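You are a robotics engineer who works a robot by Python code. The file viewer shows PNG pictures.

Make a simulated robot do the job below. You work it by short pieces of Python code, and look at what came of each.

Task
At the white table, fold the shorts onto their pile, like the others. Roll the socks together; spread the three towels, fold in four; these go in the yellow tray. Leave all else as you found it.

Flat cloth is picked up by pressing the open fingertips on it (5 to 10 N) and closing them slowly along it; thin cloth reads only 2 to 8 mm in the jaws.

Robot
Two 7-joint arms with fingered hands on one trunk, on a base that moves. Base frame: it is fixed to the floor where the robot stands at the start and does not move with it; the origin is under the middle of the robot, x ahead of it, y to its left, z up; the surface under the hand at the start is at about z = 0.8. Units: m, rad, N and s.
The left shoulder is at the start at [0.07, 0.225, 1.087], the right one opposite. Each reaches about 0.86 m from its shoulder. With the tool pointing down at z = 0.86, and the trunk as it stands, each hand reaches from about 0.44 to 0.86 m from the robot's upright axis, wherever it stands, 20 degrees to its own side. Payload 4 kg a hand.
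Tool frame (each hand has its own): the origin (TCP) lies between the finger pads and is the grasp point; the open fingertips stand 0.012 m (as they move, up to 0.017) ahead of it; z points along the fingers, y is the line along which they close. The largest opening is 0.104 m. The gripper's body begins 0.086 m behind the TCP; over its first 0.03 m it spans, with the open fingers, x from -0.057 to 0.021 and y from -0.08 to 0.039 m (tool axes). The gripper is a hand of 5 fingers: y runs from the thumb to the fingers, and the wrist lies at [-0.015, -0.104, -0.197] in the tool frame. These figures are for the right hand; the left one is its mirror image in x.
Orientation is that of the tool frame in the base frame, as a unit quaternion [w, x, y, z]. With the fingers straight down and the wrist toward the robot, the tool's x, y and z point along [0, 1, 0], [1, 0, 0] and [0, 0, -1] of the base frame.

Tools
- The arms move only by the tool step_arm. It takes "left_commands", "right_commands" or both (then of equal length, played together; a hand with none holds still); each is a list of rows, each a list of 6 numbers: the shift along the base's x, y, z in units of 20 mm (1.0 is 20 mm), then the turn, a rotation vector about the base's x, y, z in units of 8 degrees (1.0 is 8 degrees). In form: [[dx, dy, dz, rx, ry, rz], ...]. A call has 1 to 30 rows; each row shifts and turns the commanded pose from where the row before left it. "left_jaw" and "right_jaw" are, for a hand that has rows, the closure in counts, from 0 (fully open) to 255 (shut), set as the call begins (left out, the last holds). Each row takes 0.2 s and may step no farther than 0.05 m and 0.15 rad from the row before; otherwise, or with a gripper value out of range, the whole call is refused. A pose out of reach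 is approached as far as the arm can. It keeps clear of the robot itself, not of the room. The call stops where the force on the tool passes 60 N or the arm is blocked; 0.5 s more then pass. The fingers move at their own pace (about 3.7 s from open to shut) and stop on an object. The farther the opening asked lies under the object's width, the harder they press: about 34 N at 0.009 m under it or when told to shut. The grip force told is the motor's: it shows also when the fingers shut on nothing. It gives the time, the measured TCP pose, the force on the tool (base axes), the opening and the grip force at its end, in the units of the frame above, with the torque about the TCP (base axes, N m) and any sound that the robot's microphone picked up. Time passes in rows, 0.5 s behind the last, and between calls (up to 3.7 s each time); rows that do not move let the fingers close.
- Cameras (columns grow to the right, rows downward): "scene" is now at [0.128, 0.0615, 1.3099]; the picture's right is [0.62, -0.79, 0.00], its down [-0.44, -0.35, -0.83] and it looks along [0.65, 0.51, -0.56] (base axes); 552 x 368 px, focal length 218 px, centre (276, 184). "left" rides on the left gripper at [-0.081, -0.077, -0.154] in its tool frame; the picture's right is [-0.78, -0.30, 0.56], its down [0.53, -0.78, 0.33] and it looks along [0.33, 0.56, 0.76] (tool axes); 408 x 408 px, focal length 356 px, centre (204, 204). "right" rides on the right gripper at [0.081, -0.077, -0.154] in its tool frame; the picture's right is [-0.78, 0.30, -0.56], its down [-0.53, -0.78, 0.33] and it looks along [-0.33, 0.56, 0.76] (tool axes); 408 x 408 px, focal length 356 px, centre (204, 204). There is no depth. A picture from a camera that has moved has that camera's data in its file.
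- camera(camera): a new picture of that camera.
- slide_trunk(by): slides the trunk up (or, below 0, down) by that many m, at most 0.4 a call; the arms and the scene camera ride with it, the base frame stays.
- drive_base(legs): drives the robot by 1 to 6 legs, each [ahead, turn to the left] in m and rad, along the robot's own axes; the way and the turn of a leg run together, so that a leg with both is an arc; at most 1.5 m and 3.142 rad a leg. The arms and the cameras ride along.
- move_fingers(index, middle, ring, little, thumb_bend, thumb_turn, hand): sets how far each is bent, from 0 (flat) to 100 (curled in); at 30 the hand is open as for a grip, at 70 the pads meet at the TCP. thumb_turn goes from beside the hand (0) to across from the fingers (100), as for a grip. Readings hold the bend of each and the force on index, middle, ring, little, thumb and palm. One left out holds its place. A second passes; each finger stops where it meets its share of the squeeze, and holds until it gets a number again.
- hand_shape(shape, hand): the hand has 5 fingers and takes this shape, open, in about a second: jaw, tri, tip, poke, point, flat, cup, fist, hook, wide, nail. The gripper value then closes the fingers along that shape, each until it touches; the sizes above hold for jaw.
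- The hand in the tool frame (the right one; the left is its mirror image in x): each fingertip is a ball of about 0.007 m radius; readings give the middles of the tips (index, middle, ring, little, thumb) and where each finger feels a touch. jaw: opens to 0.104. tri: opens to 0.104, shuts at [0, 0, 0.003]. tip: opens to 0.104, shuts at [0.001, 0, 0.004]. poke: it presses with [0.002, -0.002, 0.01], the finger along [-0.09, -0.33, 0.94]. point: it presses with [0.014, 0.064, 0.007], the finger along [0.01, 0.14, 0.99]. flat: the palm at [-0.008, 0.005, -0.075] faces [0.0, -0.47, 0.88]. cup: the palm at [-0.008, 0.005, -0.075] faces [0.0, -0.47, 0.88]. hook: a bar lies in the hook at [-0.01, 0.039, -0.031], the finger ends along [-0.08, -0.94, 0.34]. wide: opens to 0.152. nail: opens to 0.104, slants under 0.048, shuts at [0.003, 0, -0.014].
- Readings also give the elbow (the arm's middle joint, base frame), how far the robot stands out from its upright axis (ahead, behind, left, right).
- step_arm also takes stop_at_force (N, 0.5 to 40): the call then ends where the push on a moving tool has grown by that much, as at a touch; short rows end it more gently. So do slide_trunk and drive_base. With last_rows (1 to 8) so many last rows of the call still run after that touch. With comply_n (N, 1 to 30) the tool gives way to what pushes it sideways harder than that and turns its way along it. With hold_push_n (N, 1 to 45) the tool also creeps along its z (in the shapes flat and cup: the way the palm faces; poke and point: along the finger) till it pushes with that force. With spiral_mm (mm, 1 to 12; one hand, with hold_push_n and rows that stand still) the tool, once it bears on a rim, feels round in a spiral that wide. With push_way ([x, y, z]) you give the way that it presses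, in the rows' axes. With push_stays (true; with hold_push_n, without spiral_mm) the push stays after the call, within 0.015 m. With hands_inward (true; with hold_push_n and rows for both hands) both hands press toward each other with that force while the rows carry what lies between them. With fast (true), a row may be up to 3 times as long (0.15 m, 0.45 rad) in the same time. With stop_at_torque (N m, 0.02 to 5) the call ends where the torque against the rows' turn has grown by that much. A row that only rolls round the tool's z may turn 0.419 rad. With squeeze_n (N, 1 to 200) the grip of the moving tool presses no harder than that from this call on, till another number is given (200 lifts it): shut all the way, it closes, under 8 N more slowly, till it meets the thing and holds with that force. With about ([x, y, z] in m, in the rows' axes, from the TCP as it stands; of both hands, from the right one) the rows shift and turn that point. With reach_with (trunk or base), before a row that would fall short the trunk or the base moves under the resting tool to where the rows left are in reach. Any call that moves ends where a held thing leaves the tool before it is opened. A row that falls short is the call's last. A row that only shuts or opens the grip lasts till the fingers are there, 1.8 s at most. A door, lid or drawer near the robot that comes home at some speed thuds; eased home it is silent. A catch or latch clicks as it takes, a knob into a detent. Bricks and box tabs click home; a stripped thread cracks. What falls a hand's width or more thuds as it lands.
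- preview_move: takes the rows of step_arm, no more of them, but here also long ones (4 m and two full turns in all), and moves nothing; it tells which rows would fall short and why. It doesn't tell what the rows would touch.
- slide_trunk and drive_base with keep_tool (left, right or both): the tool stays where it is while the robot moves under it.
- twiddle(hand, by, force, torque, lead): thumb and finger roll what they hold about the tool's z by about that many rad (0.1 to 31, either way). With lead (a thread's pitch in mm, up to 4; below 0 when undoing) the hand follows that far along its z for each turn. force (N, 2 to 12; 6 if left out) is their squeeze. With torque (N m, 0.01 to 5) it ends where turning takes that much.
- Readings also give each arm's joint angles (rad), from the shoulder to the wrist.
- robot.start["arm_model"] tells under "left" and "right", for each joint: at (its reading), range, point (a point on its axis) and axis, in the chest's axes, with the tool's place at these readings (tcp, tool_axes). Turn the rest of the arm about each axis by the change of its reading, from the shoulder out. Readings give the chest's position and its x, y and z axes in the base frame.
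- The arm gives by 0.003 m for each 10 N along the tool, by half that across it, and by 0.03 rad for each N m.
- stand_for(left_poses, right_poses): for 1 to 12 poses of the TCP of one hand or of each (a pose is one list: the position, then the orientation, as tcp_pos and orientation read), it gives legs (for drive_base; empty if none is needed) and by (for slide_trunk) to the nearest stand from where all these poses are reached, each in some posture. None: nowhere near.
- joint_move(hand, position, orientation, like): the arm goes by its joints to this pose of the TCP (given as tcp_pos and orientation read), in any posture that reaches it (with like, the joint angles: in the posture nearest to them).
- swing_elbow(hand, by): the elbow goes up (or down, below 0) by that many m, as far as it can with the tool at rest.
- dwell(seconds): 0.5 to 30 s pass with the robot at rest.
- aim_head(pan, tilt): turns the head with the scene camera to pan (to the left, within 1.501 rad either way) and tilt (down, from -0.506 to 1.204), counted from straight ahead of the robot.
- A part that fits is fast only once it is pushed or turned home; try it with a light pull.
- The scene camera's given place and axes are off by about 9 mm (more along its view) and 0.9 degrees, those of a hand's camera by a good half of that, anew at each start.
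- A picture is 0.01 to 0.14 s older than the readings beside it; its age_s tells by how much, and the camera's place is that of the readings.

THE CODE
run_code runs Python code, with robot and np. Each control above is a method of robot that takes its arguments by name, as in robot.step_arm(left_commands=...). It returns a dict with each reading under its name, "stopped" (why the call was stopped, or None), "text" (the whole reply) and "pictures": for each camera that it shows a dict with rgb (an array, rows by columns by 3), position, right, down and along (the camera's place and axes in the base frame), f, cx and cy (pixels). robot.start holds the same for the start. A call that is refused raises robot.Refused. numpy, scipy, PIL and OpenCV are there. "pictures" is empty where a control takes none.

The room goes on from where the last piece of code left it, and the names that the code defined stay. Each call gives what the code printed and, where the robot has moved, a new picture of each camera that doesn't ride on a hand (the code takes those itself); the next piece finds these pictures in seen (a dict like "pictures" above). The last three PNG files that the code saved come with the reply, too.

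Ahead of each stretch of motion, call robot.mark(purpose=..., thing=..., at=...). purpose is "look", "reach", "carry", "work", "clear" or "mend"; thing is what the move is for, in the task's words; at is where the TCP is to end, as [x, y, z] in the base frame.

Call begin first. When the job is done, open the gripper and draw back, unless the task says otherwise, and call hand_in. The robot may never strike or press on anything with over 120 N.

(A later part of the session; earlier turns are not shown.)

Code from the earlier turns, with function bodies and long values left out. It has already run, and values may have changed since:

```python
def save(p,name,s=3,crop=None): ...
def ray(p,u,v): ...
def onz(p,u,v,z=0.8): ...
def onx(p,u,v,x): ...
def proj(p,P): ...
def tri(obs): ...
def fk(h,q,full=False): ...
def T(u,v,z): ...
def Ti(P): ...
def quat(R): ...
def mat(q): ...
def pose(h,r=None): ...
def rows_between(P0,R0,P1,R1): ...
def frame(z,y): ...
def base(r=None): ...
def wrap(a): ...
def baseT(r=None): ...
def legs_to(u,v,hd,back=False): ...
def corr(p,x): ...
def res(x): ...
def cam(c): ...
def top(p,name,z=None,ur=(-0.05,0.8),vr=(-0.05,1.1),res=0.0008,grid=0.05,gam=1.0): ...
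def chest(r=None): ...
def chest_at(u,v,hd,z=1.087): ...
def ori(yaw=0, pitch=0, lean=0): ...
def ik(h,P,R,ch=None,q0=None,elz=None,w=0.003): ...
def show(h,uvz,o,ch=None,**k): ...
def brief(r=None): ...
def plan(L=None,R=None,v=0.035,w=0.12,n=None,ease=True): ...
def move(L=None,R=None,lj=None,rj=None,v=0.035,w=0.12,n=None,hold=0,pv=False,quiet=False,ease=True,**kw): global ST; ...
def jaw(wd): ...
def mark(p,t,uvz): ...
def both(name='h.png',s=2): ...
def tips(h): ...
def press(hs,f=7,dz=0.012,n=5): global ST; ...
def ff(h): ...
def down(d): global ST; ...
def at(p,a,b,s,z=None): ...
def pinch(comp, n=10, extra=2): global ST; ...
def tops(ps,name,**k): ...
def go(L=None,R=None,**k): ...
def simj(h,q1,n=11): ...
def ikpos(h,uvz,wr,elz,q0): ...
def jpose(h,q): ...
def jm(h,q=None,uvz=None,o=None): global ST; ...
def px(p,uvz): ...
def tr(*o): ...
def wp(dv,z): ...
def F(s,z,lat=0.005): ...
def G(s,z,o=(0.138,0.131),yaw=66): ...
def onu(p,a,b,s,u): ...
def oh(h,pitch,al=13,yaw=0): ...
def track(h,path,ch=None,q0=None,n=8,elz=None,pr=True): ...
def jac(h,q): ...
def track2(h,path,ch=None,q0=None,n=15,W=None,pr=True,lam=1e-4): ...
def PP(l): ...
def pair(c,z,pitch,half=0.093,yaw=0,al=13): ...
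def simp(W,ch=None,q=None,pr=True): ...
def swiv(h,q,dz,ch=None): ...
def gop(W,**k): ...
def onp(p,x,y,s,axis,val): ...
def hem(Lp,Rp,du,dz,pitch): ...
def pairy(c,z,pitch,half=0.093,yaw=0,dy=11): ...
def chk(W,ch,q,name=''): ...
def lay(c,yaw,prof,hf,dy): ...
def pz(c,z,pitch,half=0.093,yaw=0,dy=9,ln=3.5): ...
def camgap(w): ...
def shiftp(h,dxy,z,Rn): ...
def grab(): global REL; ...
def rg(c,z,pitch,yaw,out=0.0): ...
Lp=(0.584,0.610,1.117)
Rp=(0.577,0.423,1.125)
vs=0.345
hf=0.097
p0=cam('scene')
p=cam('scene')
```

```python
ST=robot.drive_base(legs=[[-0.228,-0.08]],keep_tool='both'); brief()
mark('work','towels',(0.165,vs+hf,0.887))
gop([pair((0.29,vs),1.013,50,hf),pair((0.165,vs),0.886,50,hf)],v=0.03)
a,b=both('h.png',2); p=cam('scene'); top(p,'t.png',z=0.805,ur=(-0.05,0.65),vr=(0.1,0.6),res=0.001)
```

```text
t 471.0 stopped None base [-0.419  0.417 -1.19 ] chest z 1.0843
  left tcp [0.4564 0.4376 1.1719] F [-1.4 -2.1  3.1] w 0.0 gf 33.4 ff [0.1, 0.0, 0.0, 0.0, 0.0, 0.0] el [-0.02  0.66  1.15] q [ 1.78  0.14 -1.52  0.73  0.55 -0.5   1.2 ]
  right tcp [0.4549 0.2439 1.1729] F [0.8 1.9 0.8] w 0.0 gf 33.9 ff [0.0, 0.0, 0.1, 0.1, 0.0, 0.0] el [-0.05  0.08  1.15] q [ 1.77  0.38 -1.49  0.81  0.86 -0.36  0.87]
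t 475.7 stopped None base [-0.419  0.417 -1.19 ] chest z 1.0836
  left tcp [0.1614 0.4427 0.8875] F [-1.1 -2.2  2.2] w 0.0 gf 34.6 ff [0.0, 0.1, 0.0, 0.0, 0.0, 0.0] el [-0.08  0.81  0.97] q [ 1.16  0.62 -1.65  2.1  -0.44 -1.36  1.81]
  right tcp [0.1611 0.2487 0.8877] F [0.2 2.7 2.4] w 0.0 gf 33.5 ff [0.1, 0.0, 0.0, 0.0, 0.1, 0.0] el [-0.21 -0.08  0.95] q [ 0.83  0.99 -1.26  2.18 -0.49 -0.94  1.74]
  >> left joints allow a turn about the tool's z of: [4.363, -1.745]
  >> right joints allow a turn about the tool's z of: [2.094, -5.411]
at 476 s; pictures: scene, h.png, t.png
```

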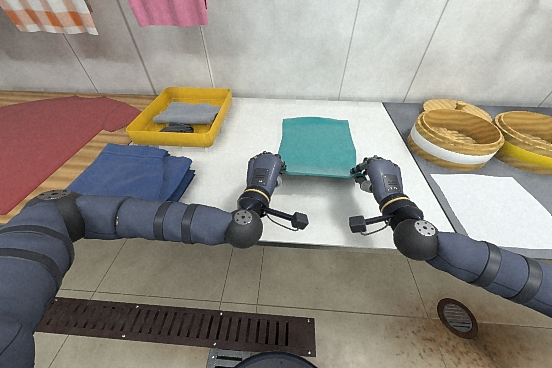

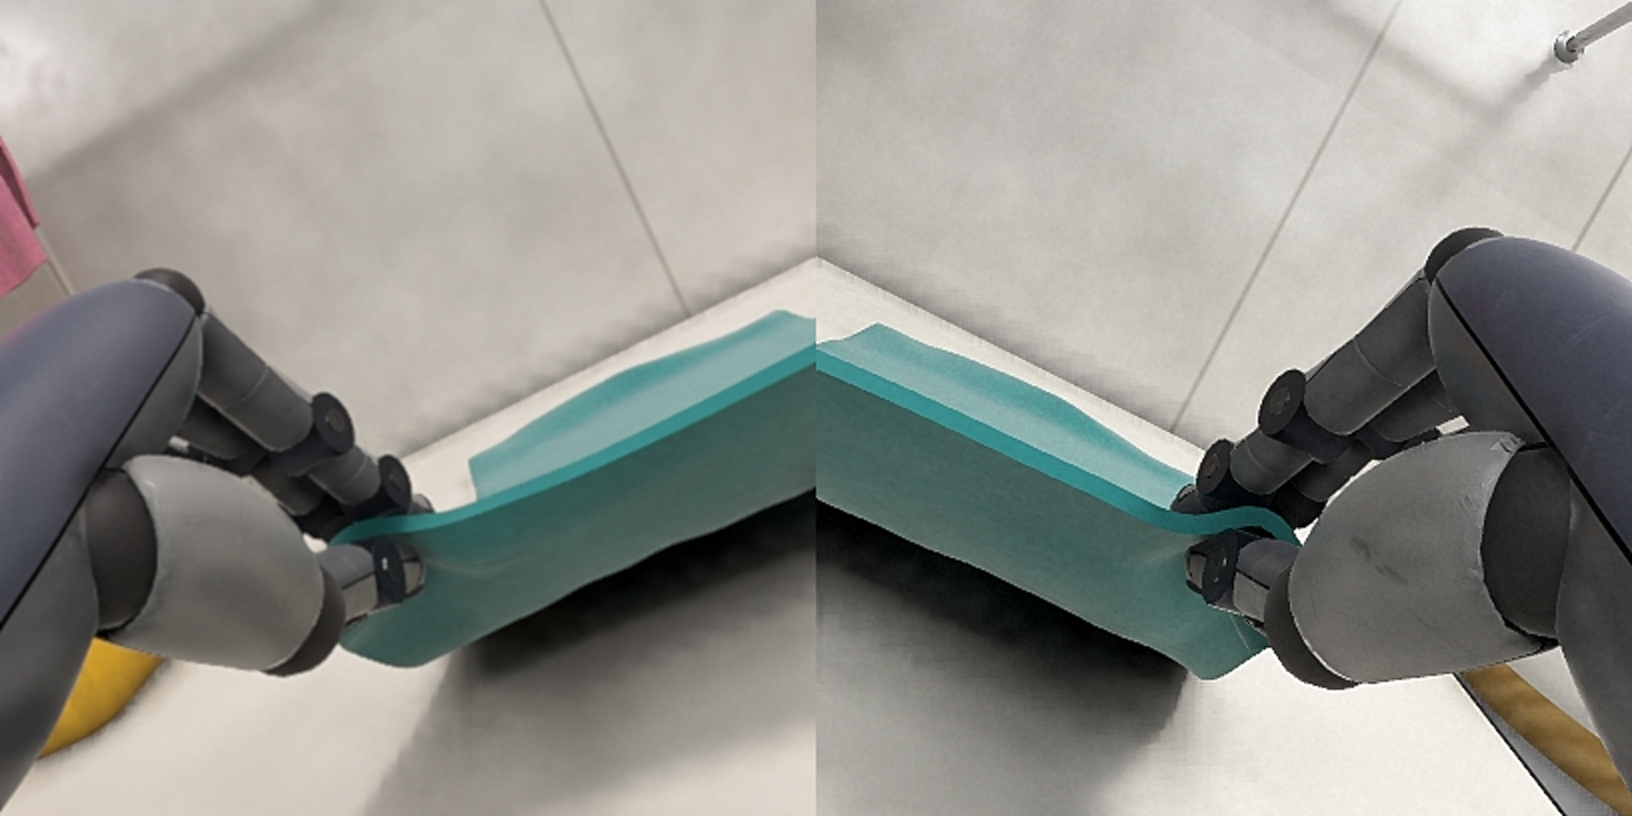

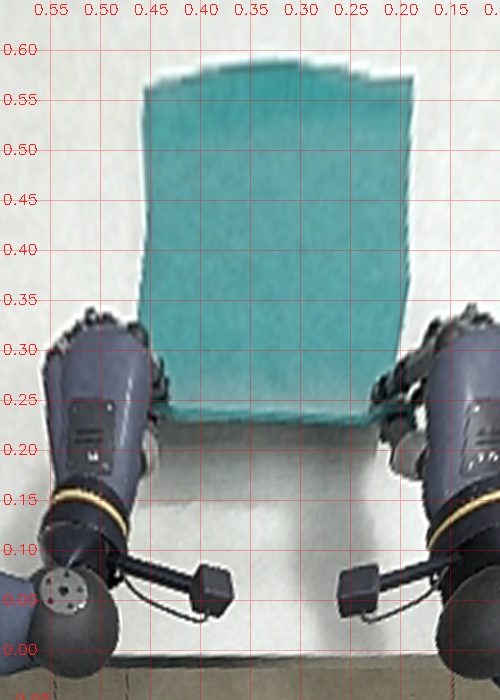

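```python
save(a,'a.png',6,(220,135,408,275)); save(b,'b.png',6,(0,140,200,280)); save(p,'s.png',9,(265,100,385,195))
print(tr((a,470,459,2),(b,876-816,324,2)), tr((a,783,311,2),(p,349,121,1)), tr((a,640,368,2),(b,1050-816,395,2)))
```

```text
(array([0.525, 0.452, 0.816]), np.float64(0.1)) (array([0.568, 0.183, 0.804]), np.float64(0.0)) (array([0.45 , 0.318, 0.839]), np.float64(1.1))
at 476 s; pictures: a.png, b.png, s.png
```

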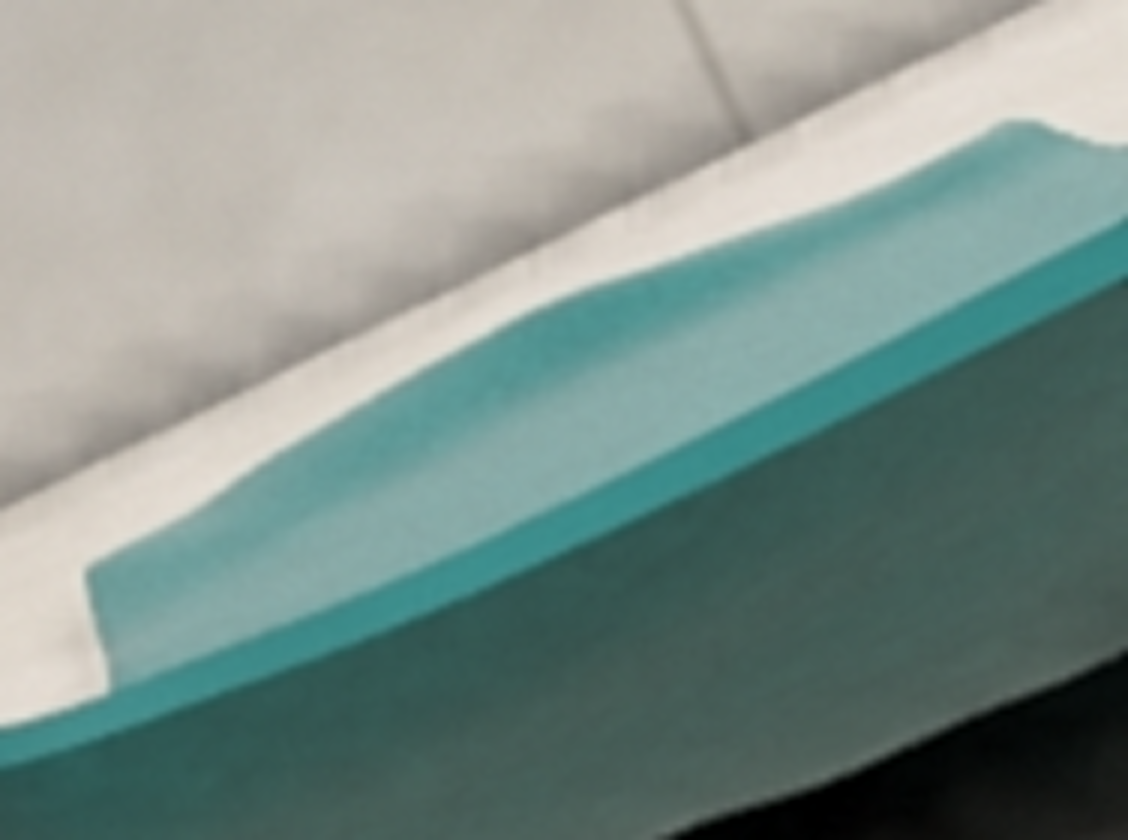

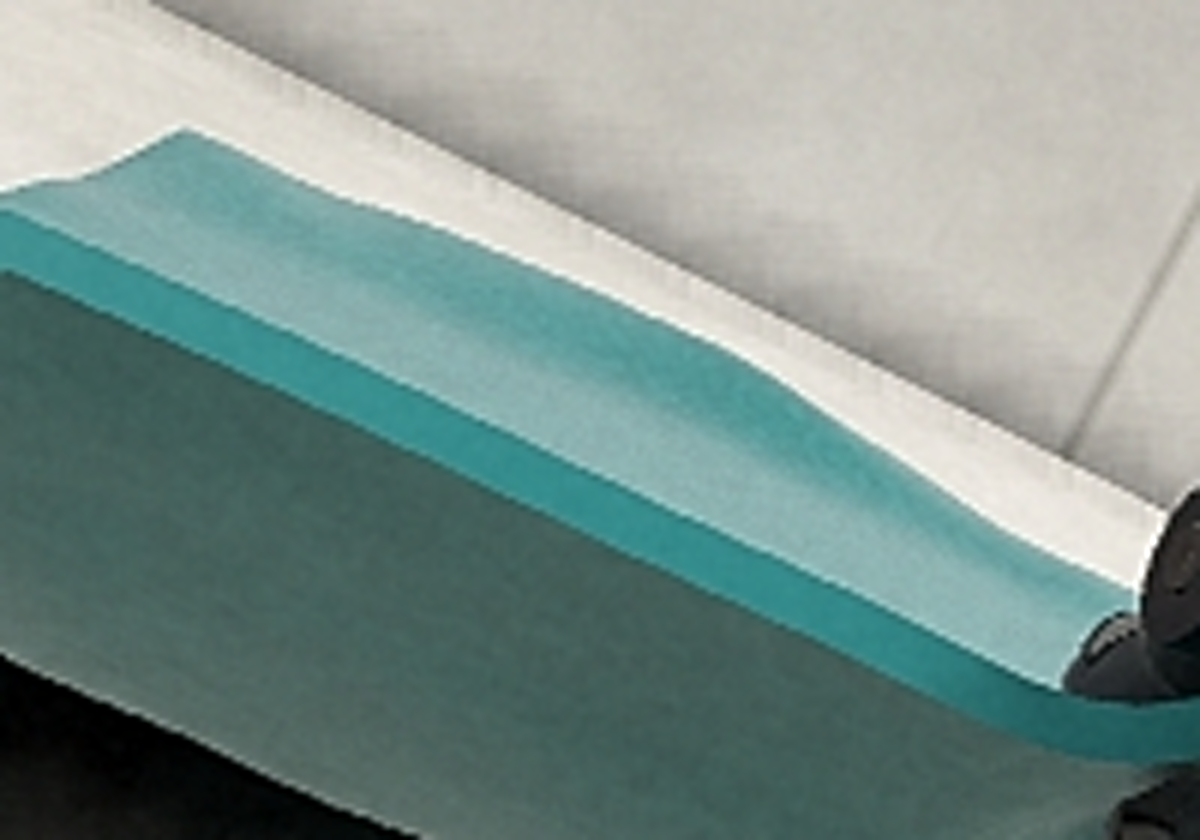

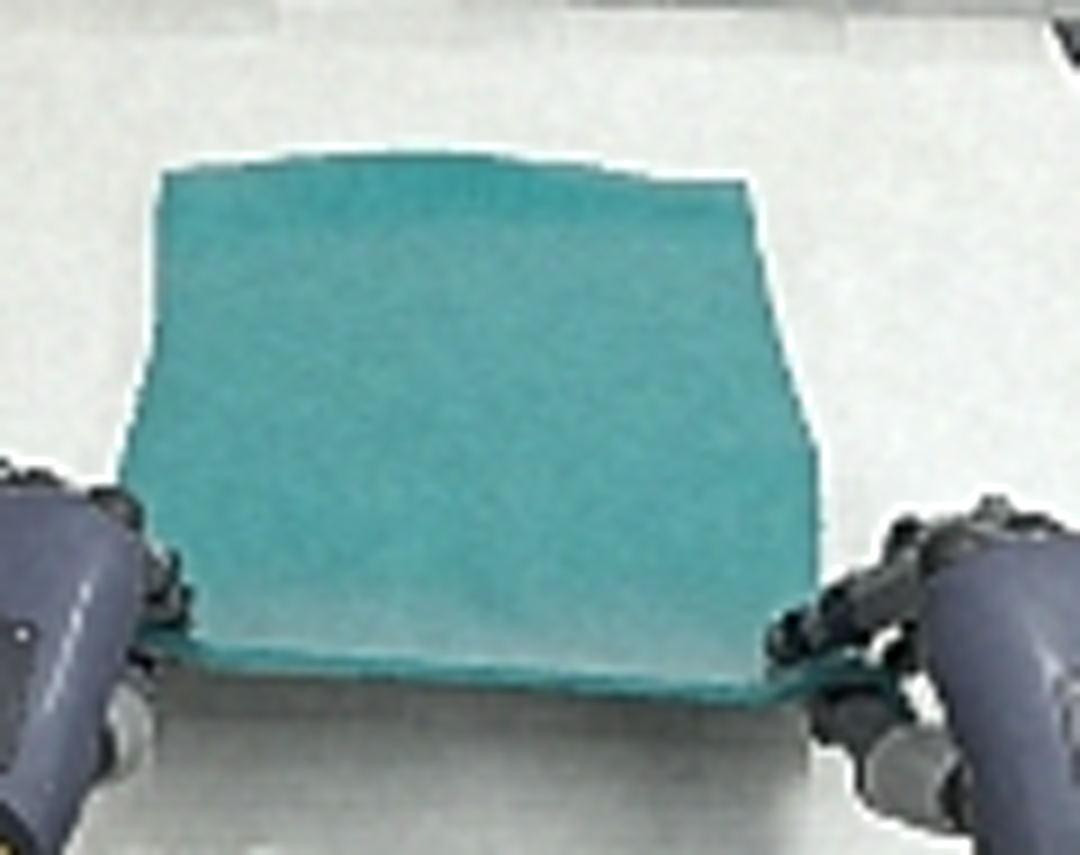

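```python
for x,y in [(601,307),(680,319),(758,314)]: print(onp(p0,x,y,2,0,0.555),onp(p0,x,y,2,2,0.804))
save(p0,'s0.png',8,(285,125,400,180))
for bu,v2,u0 in [(-0.33,0.39,0.53),(-0.32,0.41,0.535)]:
    chm=chest_at(bu,0.415,-1.2,1.085); d=bu+0.419
    qq=simp([pair((0.161+d,0.345),0.887,50,hf)],chm,None,pr=False)
    chk([pair((0.40,0.36),1.15,50,hf),pair((u0,v2),1.31,50,hf),pair((0.3,v2),1.05,50,hf),pair((0.095,v2),0.826,54,hf),pair((0.058,v2),0.836,55,hf),pair((0.066,v2),0.868,56,hf)],chm,qq,str(bu))
```

```text
[0.555 0.453 0.815] [0.569 0.454 0.804]
[0.555 0.316 0.805] [0.557 0.316 0.804]
[0.555 0.195 0.831] [0.592 0.18  0.804]
-- -0.33
left [0.4  0.46 1.15] q [ 1.69  0.53 -1.41  1.61  0.31 -0.97  1.43] err 0.000 el [0.04 0.78 1.12] wr [0.19 0.52 1.19] minel 0.98
left [0.53 0.49 1.31] q [ 1.97  0.02 -1.32  0.31  1.13 -0.52  0.43] err 0.001 el [0.05 0.62 1.22] wr [0.32 0.55 1.35] minel 0.98
left [0.3  0.49 1.05] q [ 1.6   0.76 -1.58  2.09  0.06 -1.18  1.7 ] err 0.000 el [0.   0.84 1.09] wr [0.09 0.55 1.09] minel 0.98
left [0.09 0.49 0.83] q [ 0.98  0.71 -2.05  2.35 -0.95 -1.7   1.91] err 0.000 el [-0.04  0.84  0.93] wr [-0.12  0.55  0.85] minel 0.93
left [0.06 0.49 0.84] q [ 0.93  0.69 -2.1   2.42 -1.06 -1.8   1.83] err 0.000 el [-0.04  0.83  0.92] wr [-0.16  0.55  0.86] minel 0.92
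left [0.07 0.49 0.87] q [ 0.98  0.7  -2.06  2.49 -1.01 -1.8   1.77] err 0.000 el [-0.04  0.83  0.93] wr [-0.15  0.55  0.89] minel 0.92
right [0.4  0.26 1.15] q [ 1.56  0.7  -1.22  1.64  0.41 -0.82  1.2 ] err 0.000 el [-0.01 -0.02  1.09] wr [0.19 0.2  1.19] minel 0.96
right [0.53 0.29 1.31] q [ 1.96 -0.   -1.15  0.2   1.23 -0.5   0.15] err 0.003 el [0.04 0.2  1.22] wr [0.32 0.23 1.35] minel 0.96
right [0.3  0.29 1.05] q [ 1.44  0.84 -1.4   2.09  0.07 -1.05  1.57] err 0.000 el [-0.04 -0.05  1.06] wr [0.09 0.23 1.09] minel 0.96
right [0.09 0.29 0.83] q [ 0.75  0.93 -1.78  2.37 -1.05 -1.4   1.9 ] err 0.000 el [-0.13 -0.07  0.93] wr [-0.12  0.23  0.85] minel 0.93
right [0.06 0.29 0.84] q [ 0.69  0.94 -1.83  2.45 -1.16 -1.48  1.85] err 0.000 el [-0.14 -0.07  0.92] wr [-0.16  0.23  0.86] minel 0.92
right [0.07 0.29 0.87] q [ 0.74  0.96 -1.79  2.52 -1.09 -1.47  1.79] err 0.000 el [-0.14 -0.07  0.93] wr [-0.15  0.23  0.89] minel 0.92
-- -0.32
left [0.4  0.46 1.15] q [ 1.69  0.54 -1.4   1.65  0.31 -1.    1.43] err 0.000 el [0.05 0.78 1.12] wr [0.19 0.52 1.19] minel 0.98
left [0.53 0.51 1.31] q [ 1.96  0.13 -1.35  0.47  1.09 -0.54  0.52] err 0.000 el [0.06 0.65 1.21] wr [0.32 0.57 1.35] minel 0.98
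left [0.3  0.51 1.05] q [ 1.54  0.83 -1.51  2.15  0.06 -1.16  1.66] err 0.000 el [-0.    0.86  1.08] wr [0.09 0.57 1.09] minel 0.98
left [0.09 0.51 0.83] q [ 0.88  0.81 -1.98  2.38 -1.03 -1.63  1.89] err 0.000 el [-0.06  0.86  0.93] wr [-0.12  0.57  0.85] minel 0.93
left [0.06 0.51 0.84] q [ 0.82  0.8  -2.04  2.46 -1.15 -1.71  1.81] err 0.000 el [-0.07  0.86  0.91] wr [-0.16  0.57  0.86] minel 0.91
left [0.07 0.51 0.87] q [ 0.87  0.81 -2.    2.53 -1.1  -1.71  1.75] err 0.000 el [-0.06  0.86  0.92] wr [-0.15  0.57  0.89] minel 0.91
right [0.4  0.26 1.15] q [ 1.55  0.72 -1.21  1.69  0.41 -0.84  1.21] err 0.000 el [ 0.   -0.02  1.09] wr [0.19 0.2  1.19] minel 0.96
right [0.54 0.31 1.31] q [ 1.95  0.01 -1.18  0.29  1.11 -0.52  0.31] err 0.001 el [0.05 0.2  1.21] wr [0.32 0.25 1.35] minel 0.96
right [0.3  0.31 1.05] q [ 1.46  0.79 -1.42  2.12  0.06 -1.12  1.58] err 0.000 el [-0.01 -0.04  1.06] wr [0.09 0.25 1.09] minel 0.96
right [0.1  0.31 0.83] q [ 0.79  0.85 -1.86  2.37 -1.04 -1.5   1.86] err 0.000 el [-0.1  -0.05  0.92] wr [-0.12  0.25  0.85] minel 0.92
right [0.06 0.31 0.84] q [ 0.73  0.85 -1.91  2.45 -1.16 -1.57  1.8 ] err 0.000 el [-0.11 -0.05  0.91] wr [-0.16  0.25  0.86] minel 0.91
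right [0.07 0.31 0.87] q [ 0.78  0.86 -1.87  2.52 -1.1  -1.58  1.74] err 0.000 el [-0.1  -0.05  0.92] wr [-0.15  0.25  0.89] minel 0.91
at 476 s; pictures: s0.png
```

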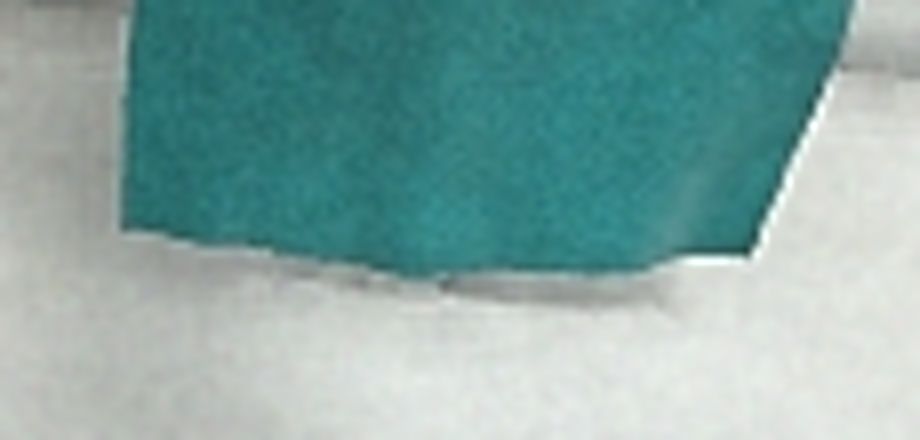

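```python
vs=0.36
mark('mend','towels',(0.545,vs+hf,1.315))
gop([pair((0.29,0.35),1.03,50,hf),pair((0.385,vs),1.19,50,hf),pair((0.40,vs),1.315,50,hf)],v=0.03,quiet=True)
ST=robot.drive_base(legs=[[0.14,0]]); brief()
p0=cam('scene'); save(p0,'s0.png',2)
```

```text
t 483.0 stopped None base [-0.282  0.418 -1.248] chest z 1.0845
  left tcp [0.5342 0.4501 1.3143] F [-1.8 -2.1  0.8] w 0.0 gf 34.5 ff [0.0, 0.1, 0.0, 0.0, 0.0, 0.1] el [0.1  0.66 1.22] q [ 1.98  0.15 -1.42  0.71  0.87 -0.66  0.86]
  right tcp [0.5341 0.2559 1.3143] F [-0.   2.3  2.3] w 0.0 gf 34.2 ff [0.1, 0.0, 0.0, 0.0, 0.0, 0.0] el [0.08 0.1  1.2 ] q [ 1.93  0.31 -1.32  0.75  1.06 -0.59  0.58]
at 484 s; pictures: scene, s0.png
```

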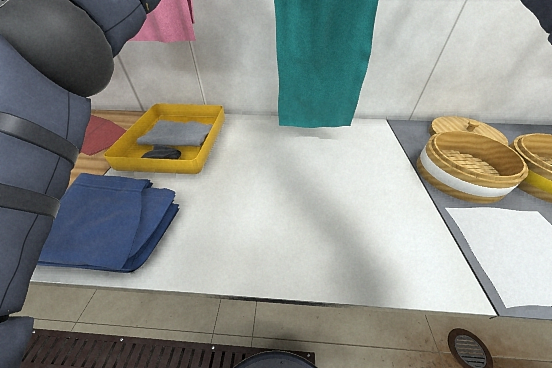

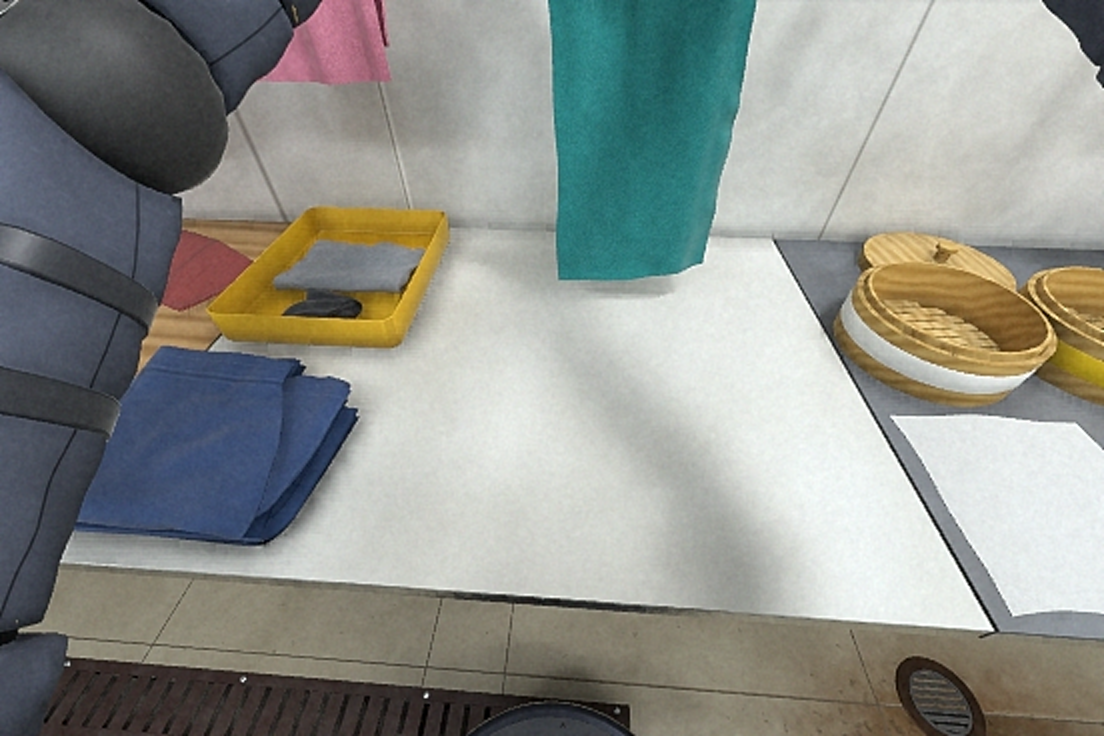

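```python
vs=0.353
mark('work','towels',(0.43,vs+hf,1.197))
gop([pair((0.542,vs),1.303,50,hf)],n=3,hold=2,quiet=True)
gop([pair((0.528,vs),1.286,50,hf),pair((0.485,vs),1.253,50,hf),pair((0.425,vs),1.195,50,hf)],v=0.02)
p=cam('scene'); save(p,'s.png',4,(220,30,420,200))
```

```text
t 489.9 stopped None base [-0.282  0.418 -1.248] chest z 1.084
  left tcp [0.425  0.4494 1.195 ] F [-1.2 -1.4  1.9] w 0.0 gf 34.1 ff [0.0, 0.0, 0.0, 0.0, 0.1, 0.1] el [0.09 0.78 1.16] q [ 1.82  0.52 -1.46  1.62  0.44 -1.    1.42]
  right tcp [0.4255 0.2561 1.1955] F [-1.2  3.8  3.5] w 0.0 gf 34.1 ff [0.1, 0.0, 0.0, 0.0, 0.0, 0.1] el [ 0.03 -0.03  1.12] q [ 1.72  0.73 -1.31  1.65  0.54 -0.83  1.2 ]
  >> left joints allow a turn about the tool's z of: [0.698, -2.443]
  >> right joints allow a turn about the tool's z of: [2.793, -0.524]
at 490 s; pictures: scene, s.png
```

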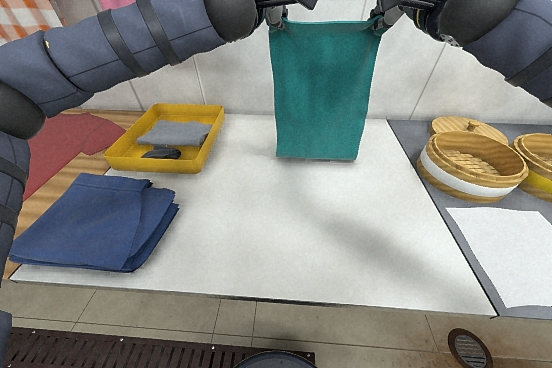

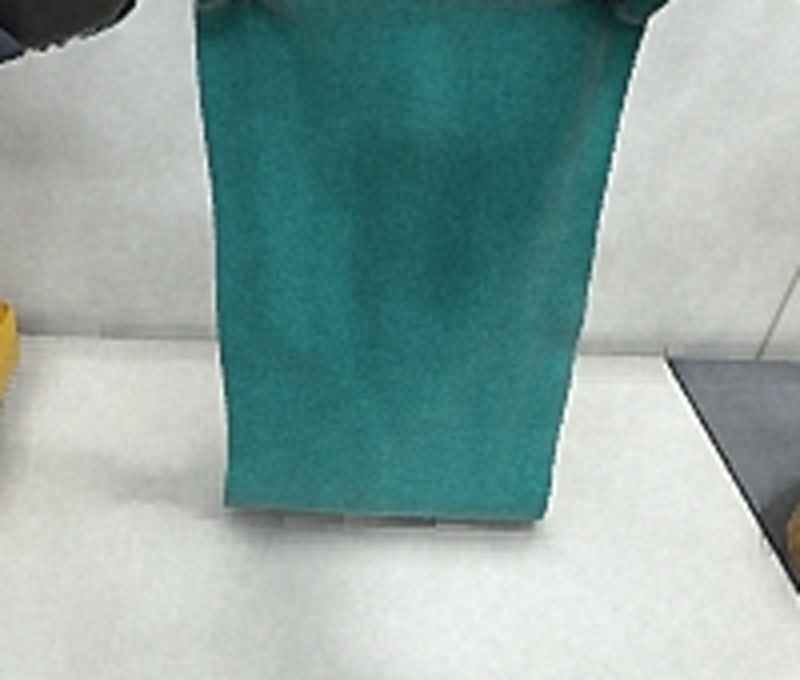

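```python
print(at(p,277,157,1),at(p,356,160,1))
ST=robot.drive_base(legs=[[-0.148,0]],keep_tool='both'); brief()
mark('work','towels',(0.125,vs+hf,0.887))
gop([pair((0.25,vs),1.016,50,hf),pair((0.125,vs),0.888,50,hf)],v=0.03)
a,b=both('h.png',2); p=cam('scene'); top(p,'t.png',z=0.805,ur=(-0.05,0.65),vr=(0.1,0.6),res=0.001)
```

```text
[0.456 0.461 0.804] [0.459 0.187 0.804]
t 495.0 stopped None base [-0.427  0.42  -1.362] chest z 1.085
  left tcp [0.4303 0.4502 1.1942] F [-0.9 -2.4  2.3] w 0.0 gf 34.5 ff [0.0, 0.0, 0.1, 0.0, 0.0, 0.0] el [-0.03  0.69  1.16] q [ 1.8   0.23 -1.47  0.88  0.56 -0.59  1.18]
  right tcp [0.4309 0.2566 1.1945] F [0.1 2.1 2.4] w 0.0 gf 33.8 ff [0.0, 0.1, 0.0, 0.0, 0.0, 0.0] el [-0.06  0.07  1.15] q [ 1.77  0.4  -1.4   0.92  0.78 -0.46  0.88]
t 499.9 stopped None base [-0.427  0.42  -1.362] chest z 1.0846
  left tcp [0.1203 0.4506 0.8892] F [-1.  -1.8  2. ] w 0.0 gf 34.0 ff [0.0, 0.0, 0.0, 0.0, 0.0, 0.0] el [-0.1   0.82  0.96] q [ 1.13  0.65 -1.67  2.22 -0.48 -1.44  1.79]
  right tcp [0.12   0.2568 0.8894] F [1.3 3.  3.1] w 0.0 gf 34.3 ff [0.1, 0.0, 0.1, 0.1, 0.0, 0.0] el [-0.23 -0.08  0.96] q [ 0.81  1.02 -1.3   2.28 -0.54 -1.01  1.75]
  >> left joints allow a turn about the tool's z of: [4.189, -1.571]
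  >> right joints allow a turn about the tool's z of: [1.92, -5.411]
at 500 s; pictures: scene, h.png, t.png
```

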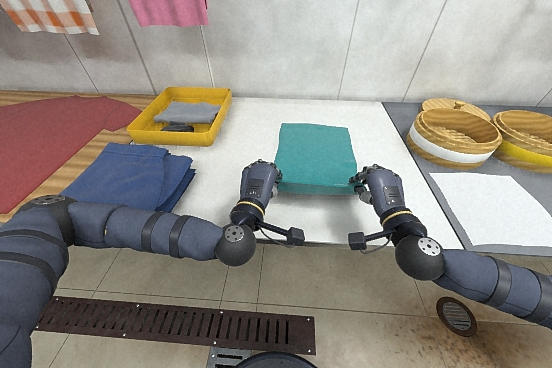

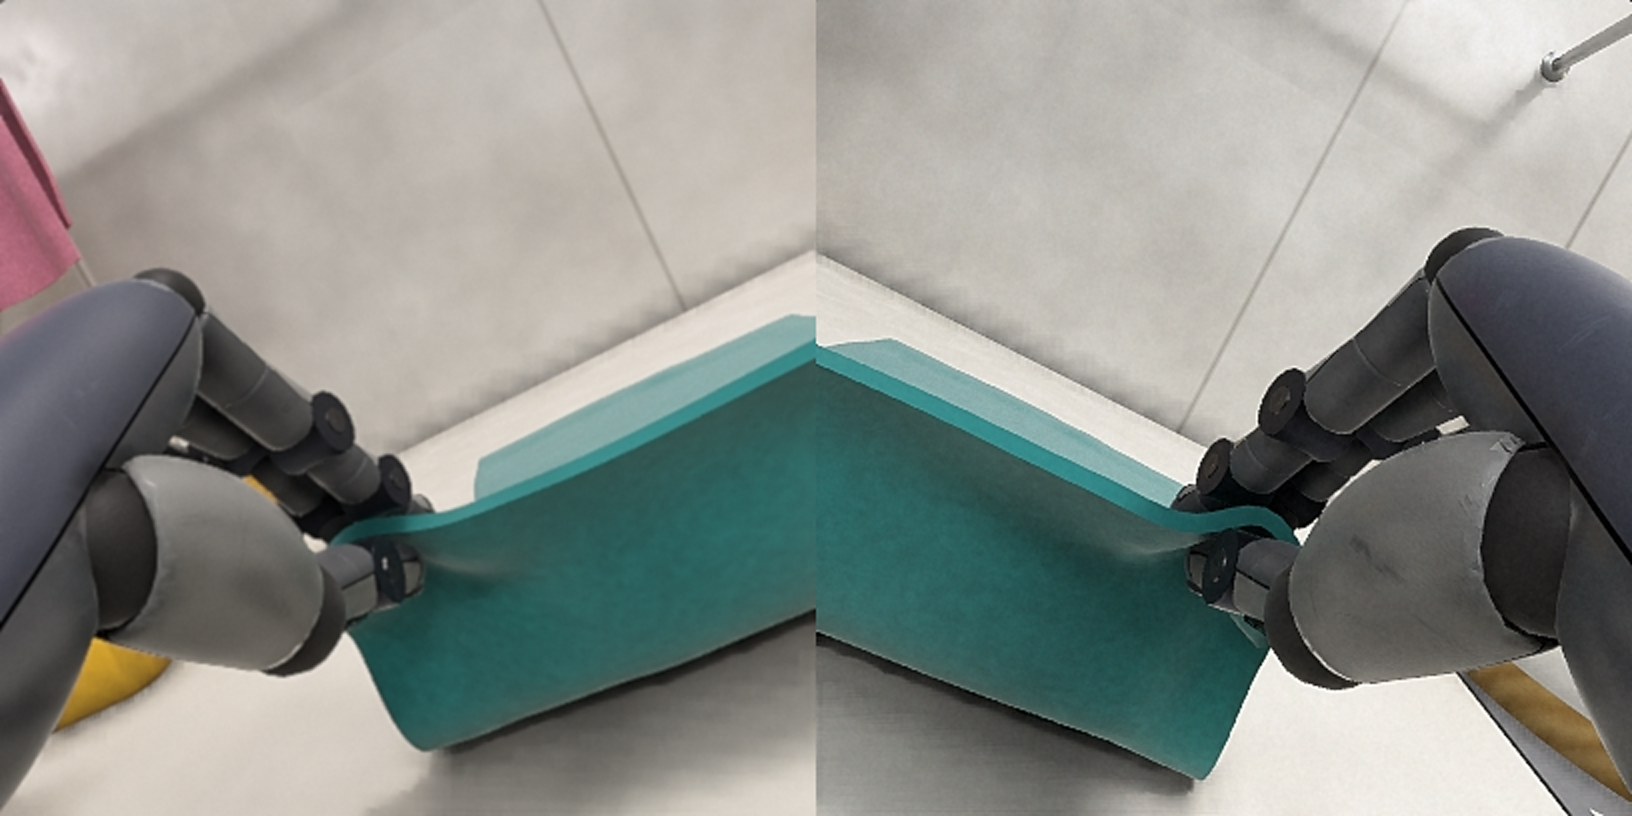

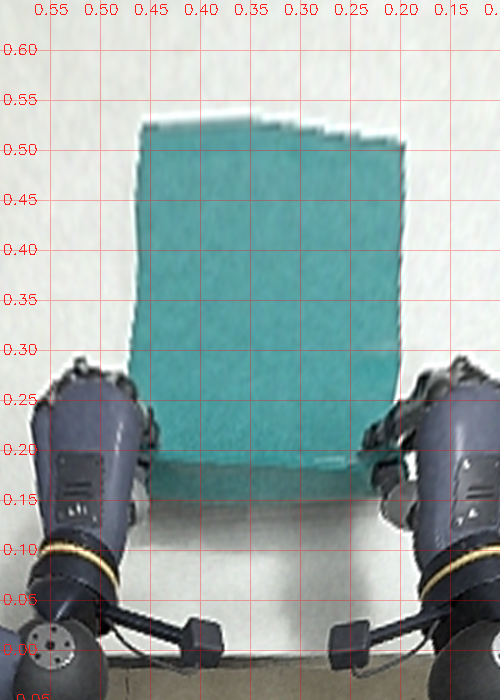

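```python
mark('work','towels',(0.062,vs+hf,0.826))
gop([pair((0.087,vs),0.853,52,hf),pair((0.062,vs),0.826,54,hf)],v=0.018,quiet=True)
mark('clear','towels',(0.17,vs+0.1,0.91))
gop([pair((0.060,vs),0.831,54,hf)],lj=jaw(0.028),rj=jaw(0.028),n=4,quiet=True)
gop([pair((0.022,vs),0.836,55,0.098),pair((0.03,vs),0.868,56,0.099),pair((0.10,vs-0.005),0.895,40,0.1,al=8),pairy((0.17,vs-0.01),0.91,18,0.1)],v=0.028)
a,b=both('h.png',2); p=cam('scene'); tops([p,a,b],'t.png',z=0.805,ur=(-0.02,0.58),vr=(0.15,0.53),res=0.0007,grid=0.05)
```

```text
t 505.5 stopped None base [-0.427  0.42  -1.362] chest z 1.0847
  left tcp [0.1695 0.4426 0.9101] F [-1.4 -0.4  0.3] w 0.0282 gf 0.1 ff [0.0, 0.1, 0.0, 0.0, 0.0, 0.0] el [-0.06  0.78  1.03] q [ 1.39  0.52 -1.4   1.96  0.52 -1.42  1.23]
  right tcp [0.1699 0.2428 0.9108] F [-0.2 -0.7  3.4] w 0.0307 gf 0.1 ff [0.0, 0.0, 0.0, 0.0, 0.1, 0.1] el [-0.15 -0.06  1.02] q [ 1.28  0.88 -1.27  2.05  0.63 -1.18  0.99]
  >> left joints allow a turn about the tool's z of: [3.84, -1.92]
  >> right joints allow a turn about the tool's z of: [2.094, -3.665]
at 505 s; pictures: scene, h.png, t.png
```

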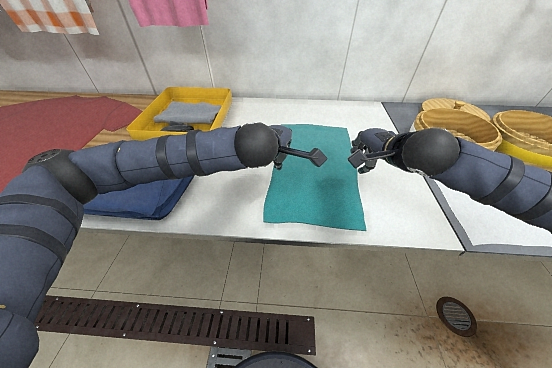

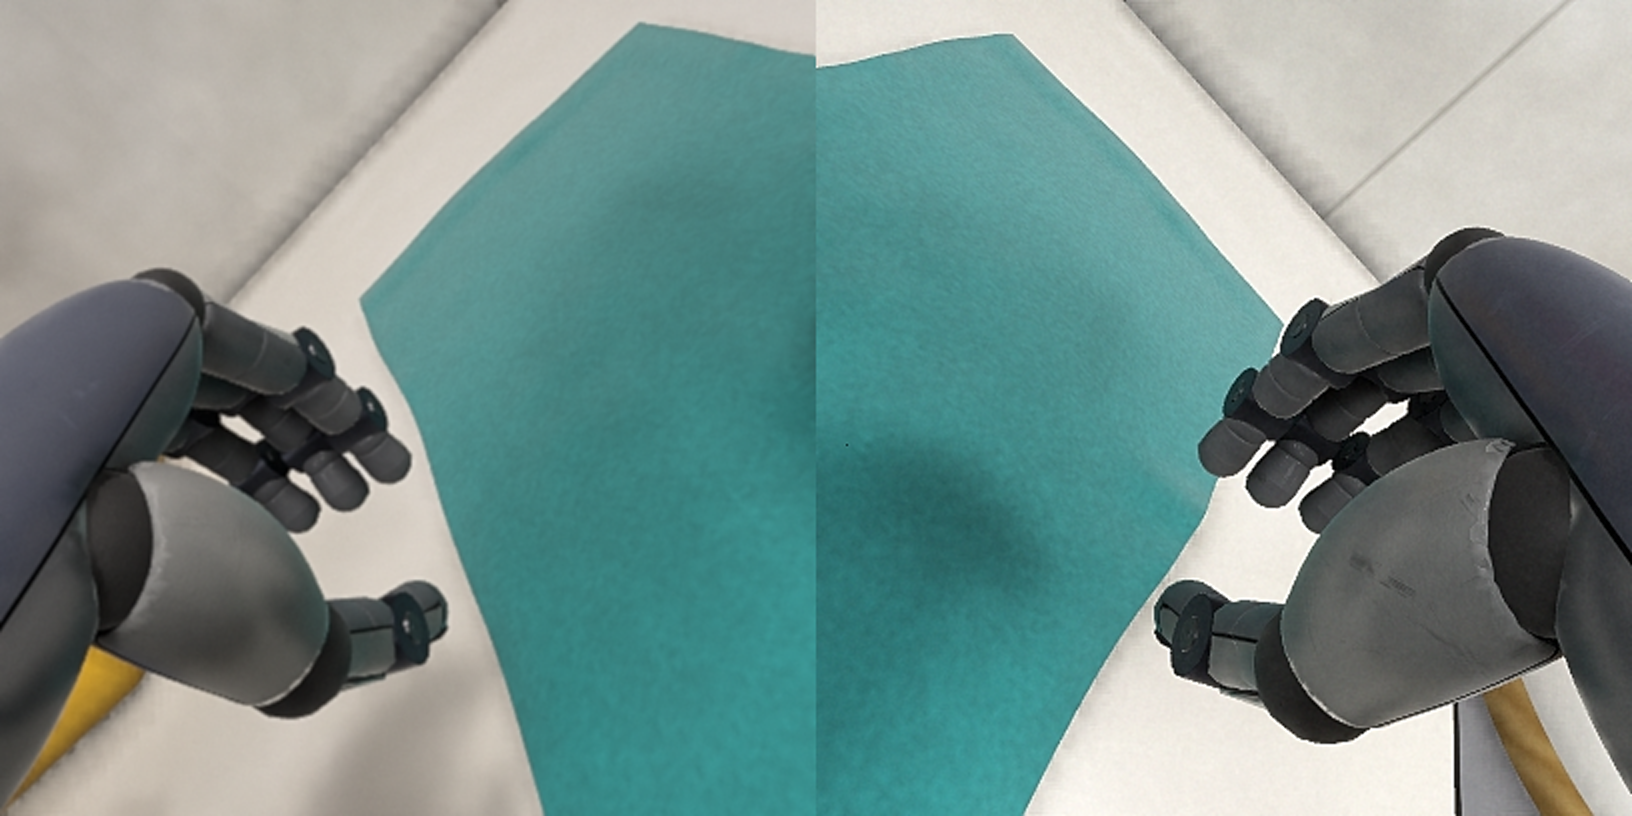

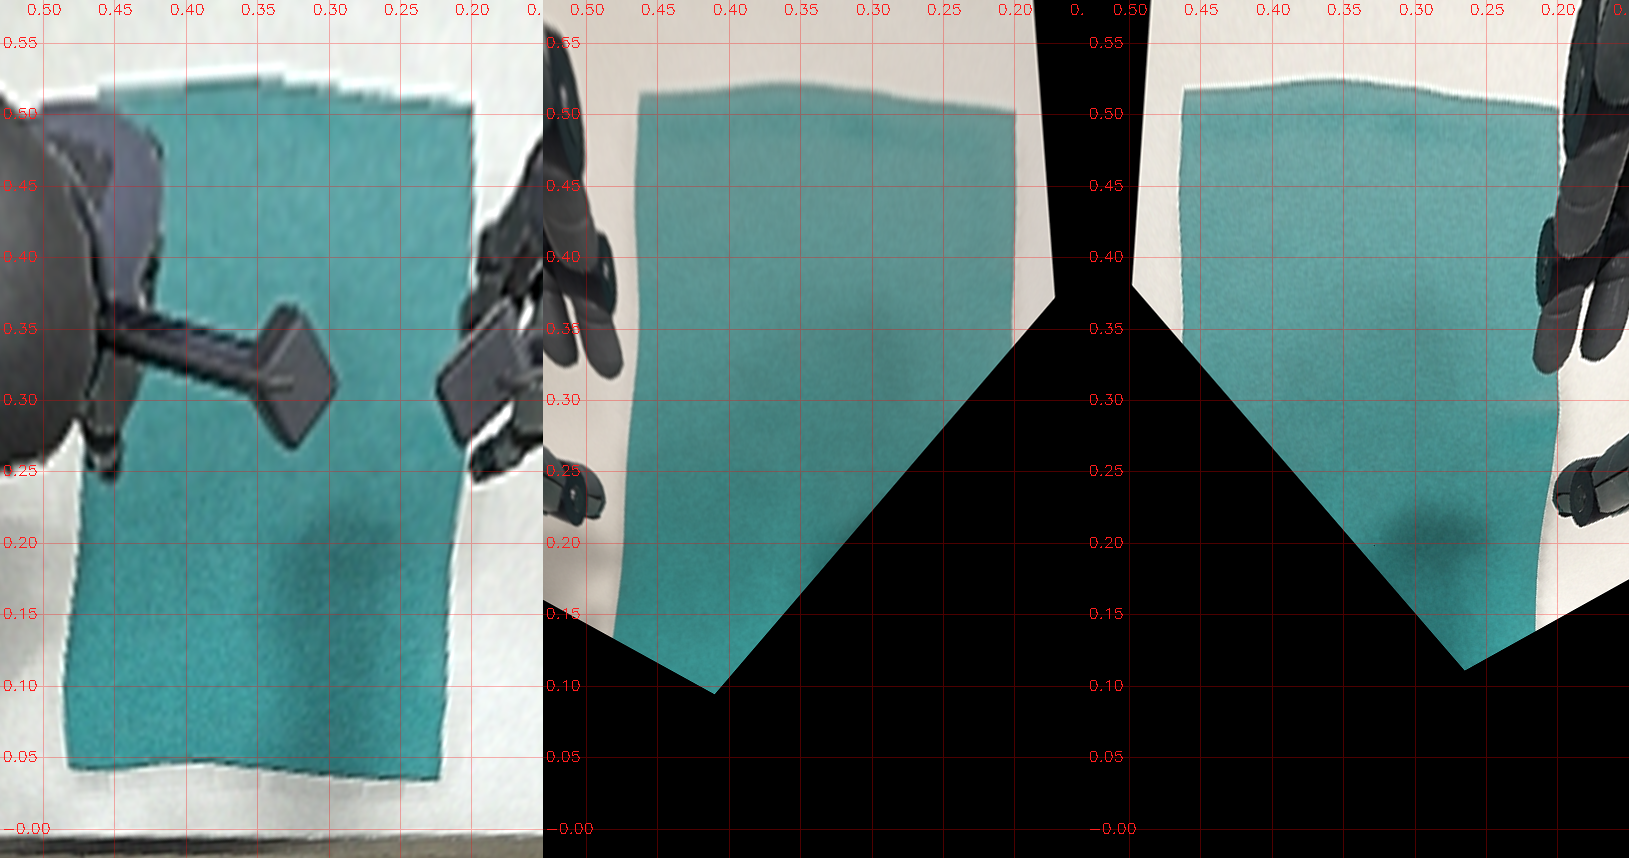

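```python
c1=(0.2775,0.335); y1=-2.4; h1=0.101
w=pz(c1,0.824,0,h1,y1,3.5,3); print(camgap(w))
mark('reach','towels',w['left'][0])
gop([pz((0.26,0.337),0.865,4,h1,y1,5,2),w],lj=jaw(0.042),rj=jaw(0.042),v=0.028,quiet=True)
down({h:ST[h+'_tcp_pos'][2]-0.809 for h in ('left','right')})
print(tips('left').round(3)[[0,1,2,4]],tips('right').round(3)[[0,1,2,4]])
p1=cam('scene')
pinch({'left':0.0,'right':0.0},n=8,extra=1)
a,b=both('h0.png',2); p2=cam('scene'); tops([p1,p2],'t.png',z=0.805,ur=(-0.02,0.58),vr=(0.15,0.53),res=0.0007,grid=0.05)
```

```text
0.06601464746387448
left z 0.8144 ff [0.  0.  0.  0.1 0.  0. ] F [0.1, -2.1, 9.3]
right z 0.8141 ff [0.1 0.  0.  0.  0.  0. ] F [-2.7, -2.4, 10.8]
[[0.309 0.428 0.811]
 [0.311 0.444 0.81 ]
 [0.314 0.46  0.813]
 [0.253 0.439 0.812]] [[0.301 0.24  0.811]
 [0.301 0.223 0.81 ]
 [0.303 0.206 0.813]
 [0.244 0.234 0.811]]
t 512.0 stopped None base [-0.427  0.42  -1.362] chest z 1.085
  left tcp [0.2818 0.4361 0.8144] F [-2.2 -1.   9.4] w 0.0 gf 33.6 ff [0.0, 0.0, 0.1, 0.0, 0.0, 0.0] el [-0.04  0.7   1.01] q [ 1.32  0.27 -1.36  1.17  0.82 -1.13  0.91]
  right tcp [0.2728 0.2362 0.8143] F [-1.   1.2  9.3] w 0.0 gf 33.8 ff [0.0, 0.1, 0.0, 0.0, 0.0, 0.0] el [-0.09  0.02  1.  ] q [ 1.27  0.56 -1.3   1.33  0.89 -1.09  0.79]
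  >> left joints allow a turn about the tool's z of: [1.222, -1.047]
  >> right joints allow a turn about the tool's z of: [1.571, -1.222]
at 512 s; pictures: scene, h0.png, t.png
```

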